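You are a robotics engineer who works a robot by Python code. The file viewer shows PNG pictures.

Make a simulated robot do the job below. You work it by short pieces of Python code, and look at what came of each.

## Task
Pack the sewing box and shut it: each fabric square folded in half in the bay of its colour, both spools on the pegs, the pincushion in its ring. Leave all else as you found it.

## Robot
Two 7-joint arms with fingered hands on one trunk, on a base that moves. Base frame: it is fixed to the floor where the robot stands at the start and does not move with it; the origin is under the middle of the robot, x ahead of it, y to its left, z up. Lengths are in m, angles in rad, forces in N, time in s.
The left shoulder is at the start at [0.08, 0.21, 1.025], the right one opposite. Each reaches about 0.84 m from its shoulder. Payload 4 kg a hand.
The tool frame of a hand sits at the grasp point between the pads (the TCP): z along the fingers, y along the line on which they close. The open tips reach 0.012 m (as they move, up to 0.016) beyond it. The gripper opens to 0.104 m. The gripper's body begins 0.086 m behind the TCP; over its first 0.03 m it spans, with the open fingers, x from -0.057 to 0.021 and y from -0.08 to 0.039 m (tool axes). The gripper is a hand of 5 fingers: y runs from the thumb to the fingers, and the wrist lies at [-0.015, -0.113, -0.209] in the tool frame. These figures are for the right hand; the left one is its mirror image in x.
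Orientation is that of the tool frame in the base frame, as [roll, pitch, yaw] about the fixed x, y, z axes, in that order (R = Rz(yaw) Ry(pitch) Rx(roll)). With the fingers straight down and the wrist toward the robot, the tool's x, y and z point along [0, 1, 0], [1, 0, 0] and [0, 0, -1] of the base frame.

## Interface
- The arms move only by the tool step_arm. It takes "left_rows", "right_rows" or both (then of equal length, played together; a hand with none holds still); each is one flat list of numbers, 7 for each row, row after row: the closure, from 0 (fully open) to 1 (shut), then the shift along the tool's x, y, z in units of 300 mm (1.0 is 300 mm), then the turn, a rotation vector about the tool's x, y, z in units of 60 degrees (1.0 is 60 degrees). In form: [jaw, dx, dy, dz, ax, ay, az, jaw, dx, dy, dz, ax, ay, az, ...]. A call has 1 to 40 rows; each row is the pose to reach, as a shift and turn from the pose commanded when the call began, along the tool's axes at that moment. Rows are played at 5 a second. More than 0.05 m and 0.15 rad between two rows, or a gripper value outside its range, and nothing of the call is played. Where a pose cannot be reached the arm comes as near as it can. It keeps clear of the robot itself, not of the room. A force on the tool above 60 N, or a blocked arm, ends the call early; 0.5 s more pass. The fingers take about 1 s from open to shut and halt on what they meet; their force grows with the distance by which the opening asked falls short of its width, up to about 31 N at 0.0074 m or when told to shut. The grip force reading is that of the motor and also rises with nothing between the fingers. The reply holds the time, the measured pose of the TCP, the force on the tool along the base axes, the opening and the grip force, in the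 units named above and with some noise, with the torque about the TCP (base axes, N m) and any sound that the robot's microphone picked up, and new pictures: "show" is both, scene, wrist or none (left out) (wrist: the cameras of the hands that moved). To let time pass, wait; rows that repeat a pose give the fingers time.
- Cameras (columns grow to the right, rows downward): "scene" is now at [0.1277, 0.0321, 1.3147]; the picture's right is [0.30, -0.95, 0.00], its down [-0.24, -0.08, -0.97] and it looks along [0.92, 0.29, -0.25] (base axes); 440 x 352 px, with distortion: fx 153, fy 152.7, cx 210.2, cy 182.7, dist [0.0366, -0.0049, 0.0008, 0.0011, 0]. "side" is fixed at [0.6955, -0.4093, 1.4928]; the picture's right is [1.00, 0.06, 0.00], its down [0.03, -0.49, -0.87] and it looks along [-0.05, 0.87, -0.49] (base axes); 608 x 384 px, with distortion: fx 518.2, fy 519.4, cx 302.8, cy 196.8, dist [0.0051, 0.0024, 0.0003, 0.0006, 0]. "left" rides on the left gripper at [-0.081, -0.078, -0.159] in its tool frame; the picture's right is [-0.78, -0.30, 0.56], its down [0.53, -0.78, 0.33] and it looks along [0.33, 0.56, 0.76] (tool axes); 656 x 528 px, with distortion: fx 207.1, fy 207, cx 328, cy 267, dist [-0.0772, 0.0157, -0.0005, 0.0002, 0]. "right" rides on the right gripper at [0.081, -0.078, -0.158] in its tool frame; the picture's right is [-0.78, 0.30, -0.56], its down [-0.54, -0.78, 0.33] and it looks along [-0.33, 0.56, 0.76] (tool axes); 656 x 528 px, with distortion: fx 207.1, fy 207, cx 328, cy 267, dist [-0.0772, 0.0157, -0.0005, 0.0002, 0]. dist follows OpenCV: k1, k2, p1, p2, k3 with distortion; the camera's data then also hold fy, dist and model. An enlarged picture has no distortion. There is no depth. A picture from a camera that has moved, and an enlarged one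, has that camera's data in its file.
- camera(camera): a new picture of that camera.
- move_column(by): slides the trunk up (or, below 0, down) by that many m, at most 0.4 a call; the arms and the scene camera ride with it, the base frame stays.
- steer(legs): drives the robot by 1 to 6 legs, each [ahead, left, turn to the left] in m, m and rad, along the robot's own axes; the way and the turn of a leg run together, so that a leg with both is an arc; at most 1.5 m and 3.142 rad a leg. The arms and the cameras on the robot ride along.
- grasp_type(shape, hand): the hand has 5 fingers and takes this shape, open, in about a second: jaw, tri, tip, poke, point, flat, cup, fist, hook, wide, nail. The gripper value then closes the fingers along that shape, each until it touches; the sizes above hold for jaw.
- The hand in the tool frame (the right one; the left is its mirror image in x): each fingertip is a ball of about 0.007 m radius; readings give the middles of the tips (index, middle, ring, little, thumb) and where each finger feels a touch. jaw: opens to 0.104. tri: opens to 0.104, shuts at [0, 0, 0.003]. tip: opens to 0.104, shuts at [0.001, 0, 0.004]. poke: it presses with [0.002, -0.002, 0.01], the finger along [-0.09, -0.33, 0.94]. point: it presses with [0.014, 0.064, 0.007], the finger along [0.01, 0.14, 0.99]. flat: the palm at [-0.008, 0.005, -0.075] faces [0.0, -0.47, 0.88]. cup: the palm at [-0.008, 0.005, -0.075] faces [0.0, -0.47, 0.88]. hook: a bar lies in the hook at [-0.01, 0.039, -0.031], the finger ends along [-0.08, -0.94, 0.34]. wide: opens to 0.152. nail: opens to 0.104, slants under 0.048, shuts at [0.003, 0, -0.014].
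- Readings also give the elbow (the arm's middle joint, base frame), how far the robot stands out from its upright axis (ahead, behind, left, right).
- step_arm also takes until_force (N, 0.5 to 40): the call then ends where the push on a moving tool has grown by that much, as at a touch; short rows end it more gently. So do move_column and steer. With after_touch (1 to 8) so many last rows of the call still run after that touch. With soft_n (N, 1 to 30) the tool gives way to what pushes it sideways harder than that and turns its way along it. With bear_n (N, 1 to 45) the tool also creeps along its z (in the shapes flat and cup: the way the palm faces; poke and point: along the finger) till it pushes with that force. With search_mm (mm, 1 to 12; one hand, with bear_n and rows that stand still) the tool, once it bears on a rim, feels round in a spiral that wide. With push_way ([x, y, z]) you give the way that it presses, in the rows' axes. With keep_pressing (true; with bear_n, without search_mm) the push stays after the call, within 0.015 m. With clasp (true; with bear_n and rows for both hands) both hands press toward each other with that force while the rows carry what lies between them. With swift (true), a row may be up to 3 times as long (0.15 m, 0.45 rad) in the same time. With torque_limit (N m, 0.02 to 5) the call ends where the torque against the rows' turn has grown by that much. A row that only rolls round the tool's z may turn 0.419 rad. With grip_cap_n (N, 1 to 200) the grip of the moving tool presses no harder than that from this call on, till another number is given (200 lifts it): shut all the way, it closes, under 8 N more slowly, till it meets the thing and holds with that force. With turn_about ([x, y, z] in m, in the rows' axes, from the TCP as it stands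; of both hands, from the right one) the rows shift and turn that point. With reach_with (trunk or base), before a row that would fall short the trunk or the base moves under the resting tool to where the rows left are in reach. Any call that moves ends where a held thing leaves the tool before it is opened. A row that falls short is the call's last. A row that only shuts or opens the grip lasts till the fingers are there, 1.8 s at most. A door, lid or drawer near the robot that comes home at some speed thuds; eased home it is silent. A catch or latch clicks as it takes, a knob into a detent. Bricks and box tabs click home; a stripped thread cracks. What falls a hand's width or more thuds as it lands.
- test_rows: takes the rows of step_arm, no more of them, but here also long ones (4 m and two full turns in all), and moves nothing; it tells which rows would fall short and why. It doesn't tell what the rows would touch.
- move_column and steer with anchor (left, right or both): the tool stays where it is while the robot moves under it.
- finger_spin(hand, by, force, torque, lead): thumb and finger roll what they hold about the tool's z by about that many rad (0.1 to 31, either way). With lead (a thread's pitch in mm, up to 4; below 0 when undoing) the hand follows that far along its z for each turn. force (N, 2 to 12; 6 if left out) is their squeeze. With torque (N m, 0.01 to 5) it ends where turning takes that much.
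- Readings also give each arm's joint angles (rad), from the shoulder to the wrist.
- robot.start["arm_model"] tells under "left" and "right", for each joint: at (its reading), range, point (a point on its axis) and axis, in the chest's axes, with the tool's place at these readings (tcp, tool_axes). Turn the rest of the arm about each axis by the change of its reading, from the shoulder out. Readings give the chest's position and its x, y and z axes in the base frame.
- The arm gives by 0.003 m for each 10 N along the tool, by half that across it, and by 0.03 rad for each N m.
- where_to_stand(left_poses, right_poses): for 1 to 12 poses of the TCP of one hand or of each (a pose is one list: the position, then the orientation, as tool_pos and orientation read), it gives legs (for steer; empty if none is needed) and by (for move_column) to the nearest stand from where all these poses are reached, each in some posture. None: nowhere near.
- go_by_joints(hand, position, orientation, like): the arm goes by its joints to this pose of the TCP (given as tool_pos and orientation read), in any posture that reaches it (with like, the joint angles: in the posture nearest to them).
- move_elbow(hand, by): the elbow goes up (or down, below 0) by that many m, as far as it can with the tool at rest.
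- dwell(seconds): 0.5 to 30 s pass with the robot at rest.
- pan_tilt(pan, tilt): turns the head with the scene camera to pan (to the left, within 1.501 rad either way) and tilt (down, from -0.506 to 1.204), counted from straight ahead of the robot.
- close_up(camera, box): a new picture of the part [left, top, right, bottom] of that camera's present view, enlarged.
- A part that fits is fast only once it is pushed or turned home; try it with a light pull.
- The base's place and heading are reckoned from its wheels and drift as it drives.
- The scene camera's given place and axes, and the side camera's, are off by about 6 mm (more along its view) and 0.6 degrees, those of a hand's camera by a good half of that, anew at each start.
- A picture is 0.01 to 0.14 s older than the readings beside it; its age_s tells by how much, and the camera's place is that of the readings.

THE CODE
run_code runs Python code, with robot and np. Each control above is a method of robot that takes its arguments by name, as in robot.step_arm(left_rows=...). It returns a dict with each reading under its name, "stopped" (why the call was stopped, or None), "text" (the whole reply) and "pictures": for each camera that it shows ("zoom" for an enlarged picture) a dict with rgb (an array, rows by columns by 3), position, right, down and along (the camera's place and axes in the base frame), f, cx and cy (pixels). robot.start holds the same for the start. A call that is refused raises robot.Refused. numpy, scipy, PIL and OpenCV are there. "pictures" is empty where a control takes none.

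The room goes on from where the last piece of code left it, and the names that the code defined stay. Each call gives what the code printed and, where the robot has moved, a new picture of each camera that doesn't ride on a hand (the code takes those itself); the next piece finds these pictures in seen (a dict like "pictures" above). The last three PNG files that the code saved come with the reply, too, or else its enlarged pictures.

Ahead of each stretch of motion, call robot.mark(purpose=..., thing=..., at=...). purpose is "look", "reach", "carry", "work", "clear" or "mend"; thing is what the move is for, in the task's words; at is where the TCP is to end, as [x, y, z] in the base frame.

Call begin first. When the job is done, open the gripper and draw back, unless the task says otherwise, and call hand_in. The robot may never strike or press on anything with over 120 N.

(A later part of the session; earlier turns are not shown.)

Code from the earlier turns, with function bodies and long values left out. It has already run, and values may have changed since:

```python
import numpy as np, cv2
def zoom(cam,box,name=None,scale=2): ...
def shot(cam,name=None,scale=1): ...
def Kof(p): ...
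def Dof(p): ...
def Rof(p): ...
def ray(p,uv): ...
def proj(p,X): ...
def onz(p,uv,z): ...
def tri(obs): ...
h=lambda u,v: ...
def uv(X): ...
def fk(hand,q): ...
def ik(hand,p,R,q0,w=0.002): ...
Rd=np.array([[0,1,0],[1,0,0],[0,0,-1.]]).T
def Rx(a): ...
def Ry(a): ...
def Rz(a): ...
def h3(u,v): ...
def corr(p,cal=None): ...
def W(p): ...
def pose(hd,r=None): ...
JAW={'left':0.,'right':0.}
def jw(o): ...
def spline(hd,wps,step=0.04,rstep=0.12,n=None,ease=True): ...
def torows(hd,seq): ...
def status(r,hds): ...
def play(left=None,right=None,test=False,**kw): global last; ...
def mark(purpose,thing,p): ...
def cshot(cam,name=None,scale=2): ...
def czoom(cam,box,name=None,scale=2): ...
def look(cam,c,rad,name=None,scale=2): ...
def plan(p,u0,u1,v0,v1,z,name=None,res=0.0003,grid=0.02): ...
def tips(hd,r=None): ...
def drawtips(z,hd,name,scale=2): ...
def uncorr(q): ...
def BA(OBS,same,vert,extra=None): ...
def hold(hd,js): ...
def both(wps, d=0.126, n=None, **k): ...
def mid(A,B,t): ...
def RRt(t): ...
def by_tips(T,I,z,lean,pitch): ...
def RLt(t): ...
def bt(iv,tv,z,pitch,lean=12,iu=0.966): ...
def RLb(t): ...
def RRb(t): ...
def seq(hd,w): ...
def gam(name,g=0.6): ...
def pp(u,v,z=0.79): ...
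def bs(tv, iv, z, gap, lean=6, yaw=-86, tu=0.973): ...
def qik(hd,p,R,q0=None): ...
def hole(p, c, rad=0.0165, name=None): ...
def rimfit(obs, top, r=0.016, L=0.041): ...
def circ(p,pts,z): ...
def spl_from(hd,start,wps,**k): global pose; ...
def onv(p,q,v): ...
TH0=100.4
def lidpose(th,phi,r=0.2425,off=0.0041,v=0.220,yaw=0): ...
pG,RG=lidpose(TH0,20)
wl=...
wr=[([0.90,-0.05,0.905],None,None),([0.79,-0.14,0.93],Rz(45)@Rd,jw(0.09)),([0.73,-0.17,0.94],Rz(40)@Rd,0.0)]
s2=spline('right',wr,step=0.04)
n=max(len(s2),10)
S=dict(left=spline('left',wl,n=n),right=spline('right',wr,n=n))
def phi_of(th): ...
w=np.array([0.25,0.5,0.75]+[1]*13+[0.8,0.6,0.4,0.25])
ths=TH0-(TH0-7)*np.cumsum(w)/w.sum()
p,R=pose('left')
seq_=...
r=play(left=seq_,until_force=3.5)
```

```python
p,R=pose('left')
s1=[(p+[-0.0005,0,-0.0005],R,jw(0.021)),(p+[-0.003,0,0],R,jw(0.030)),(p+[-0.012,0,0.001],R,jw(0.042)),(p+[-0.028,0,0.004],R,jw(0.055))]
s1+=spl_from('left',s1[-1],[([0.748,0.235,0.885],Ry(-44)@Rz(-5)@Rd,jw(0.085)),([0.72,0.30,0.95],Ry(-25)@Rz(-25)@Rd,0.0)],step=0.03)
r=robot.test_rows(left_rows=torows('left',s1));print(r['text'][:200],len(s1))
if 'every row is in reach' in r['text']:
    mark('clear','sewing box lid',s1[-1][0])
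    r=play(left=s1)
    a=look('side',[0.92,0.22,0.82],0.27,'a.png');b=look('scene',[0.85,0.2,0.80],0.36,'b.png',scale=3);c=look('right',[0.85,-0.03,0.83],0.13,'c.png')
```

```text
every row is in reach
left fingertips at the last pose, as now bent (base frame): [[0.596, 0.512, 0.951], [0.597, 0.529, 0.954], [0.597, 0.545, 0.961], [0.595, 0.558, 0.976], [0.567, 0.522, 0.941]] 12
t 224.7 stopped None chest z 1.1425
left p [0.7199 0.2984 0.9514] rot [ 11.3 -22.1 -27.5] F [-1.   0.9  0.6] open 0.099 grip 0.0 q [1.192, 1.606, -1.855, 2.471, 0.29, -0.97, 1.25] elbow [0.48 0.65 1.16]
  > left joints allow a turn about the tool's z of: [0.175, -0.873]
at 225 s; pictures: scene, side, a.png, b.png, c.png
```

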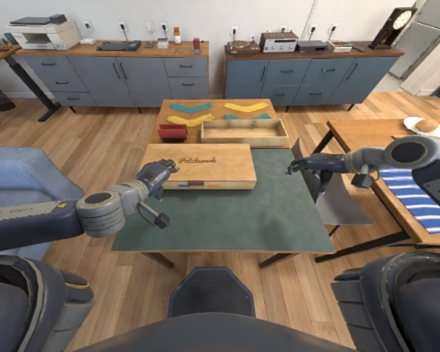

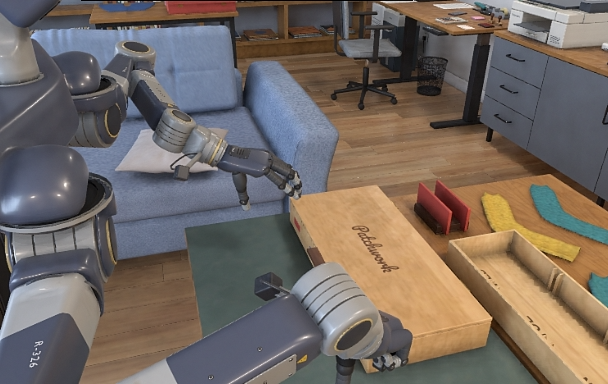

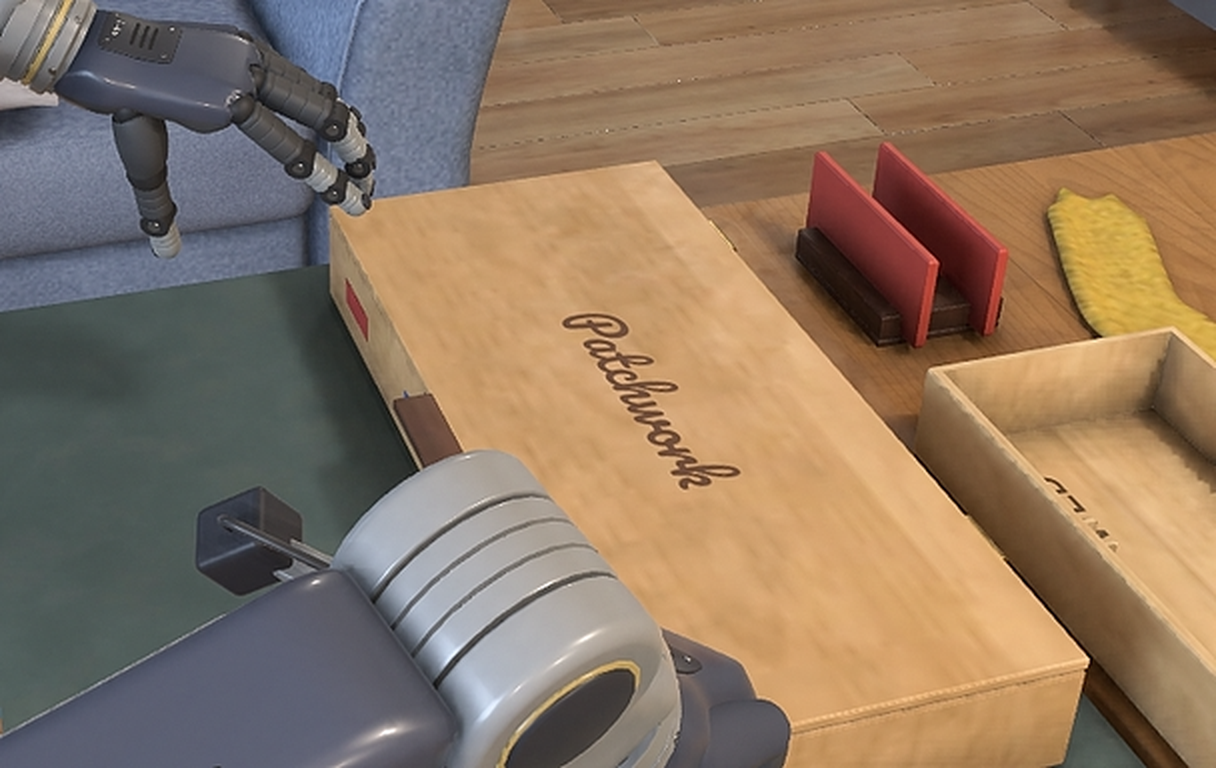

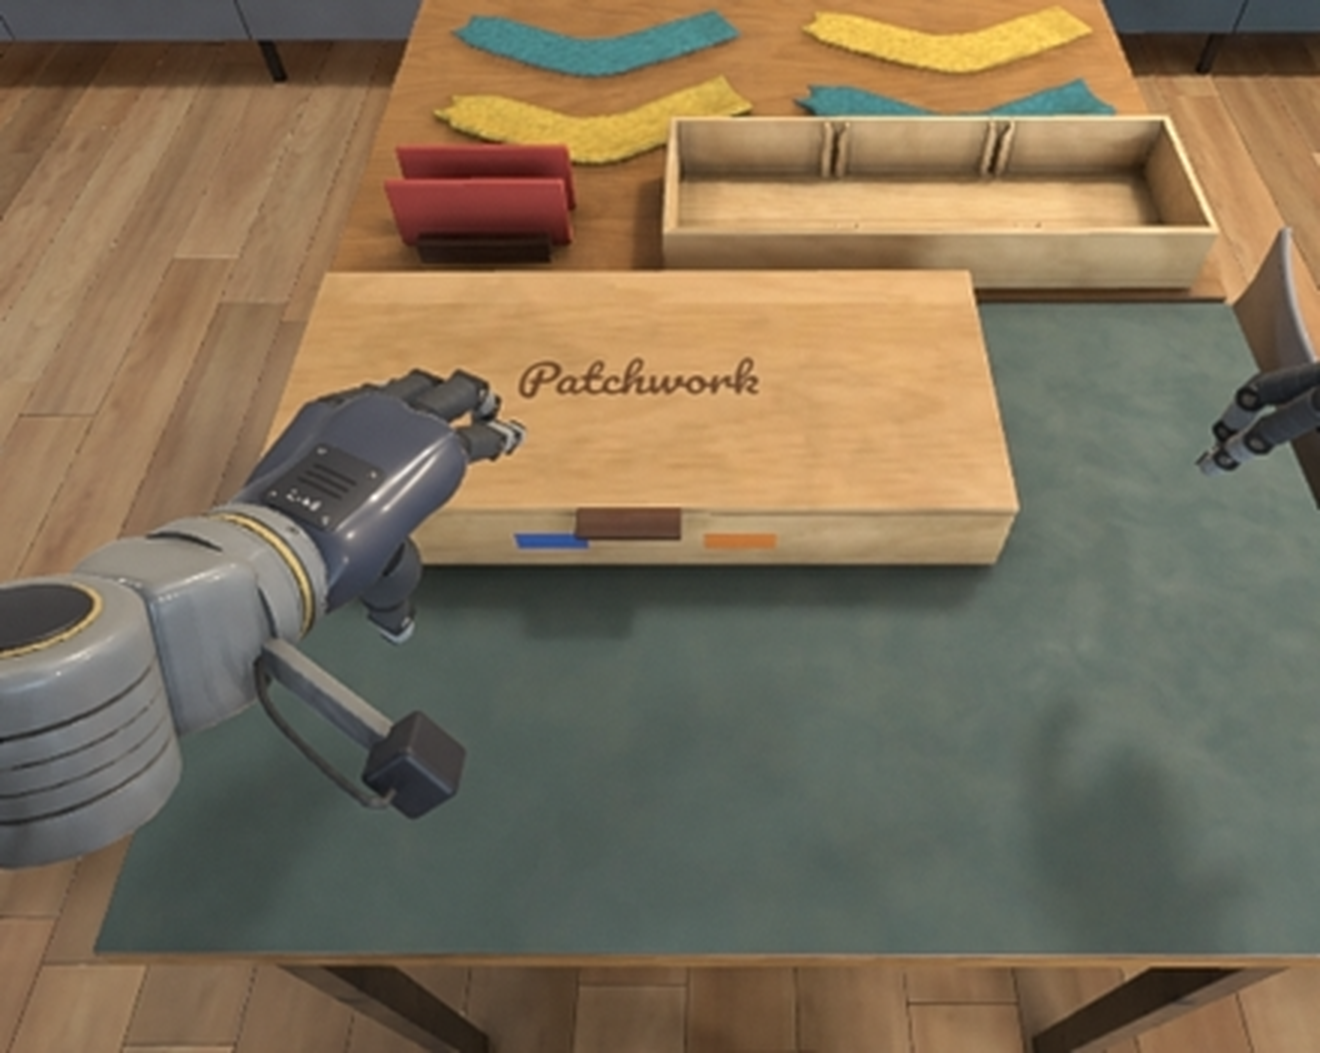

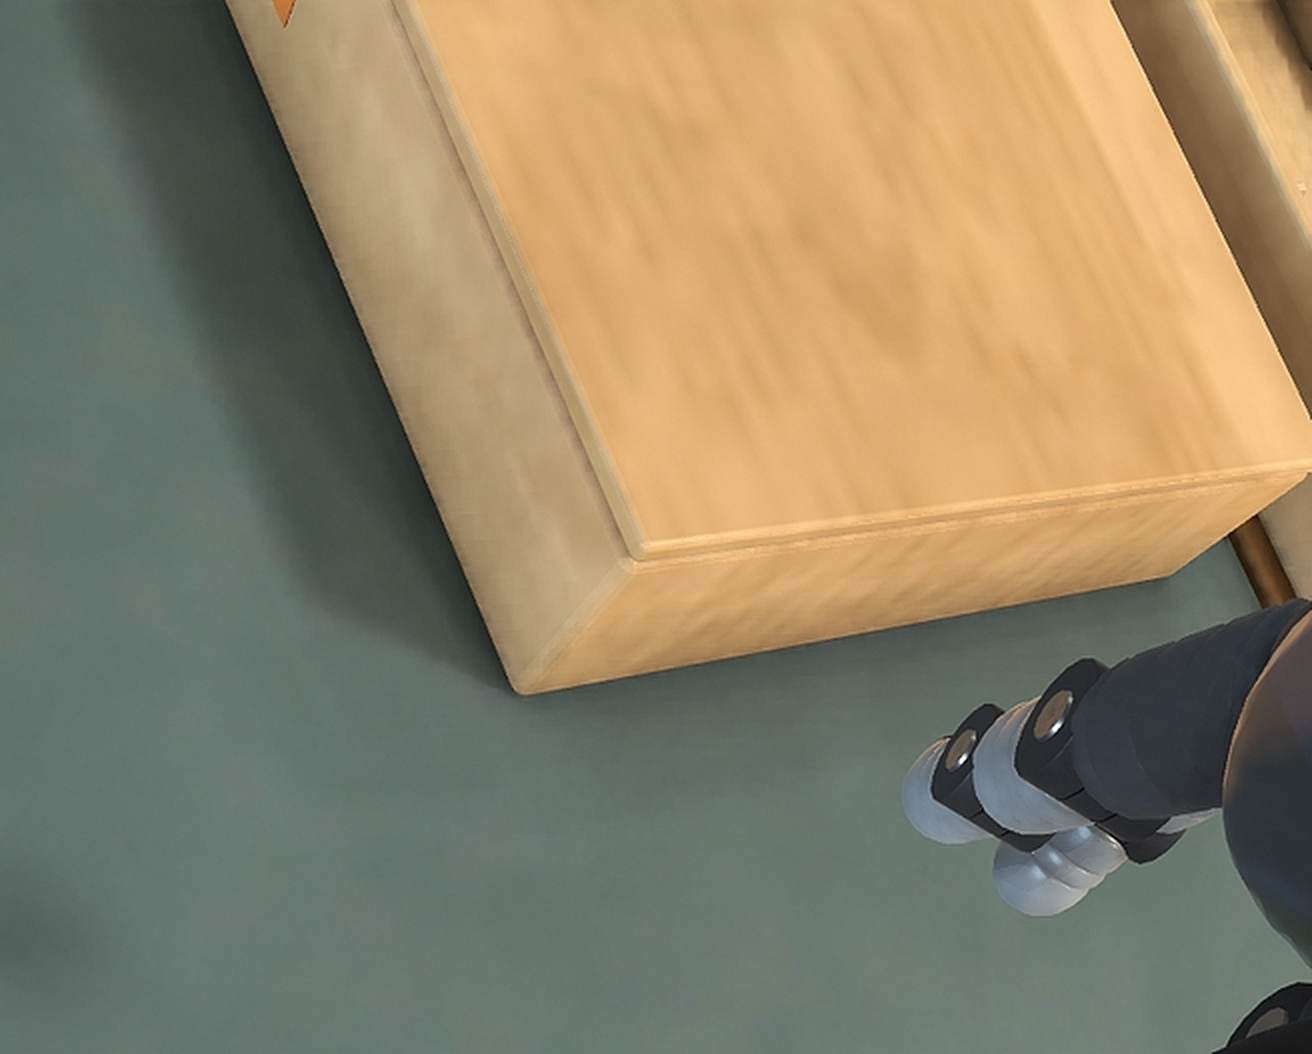

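Request:
hand_in()

```text
Handed in.
```

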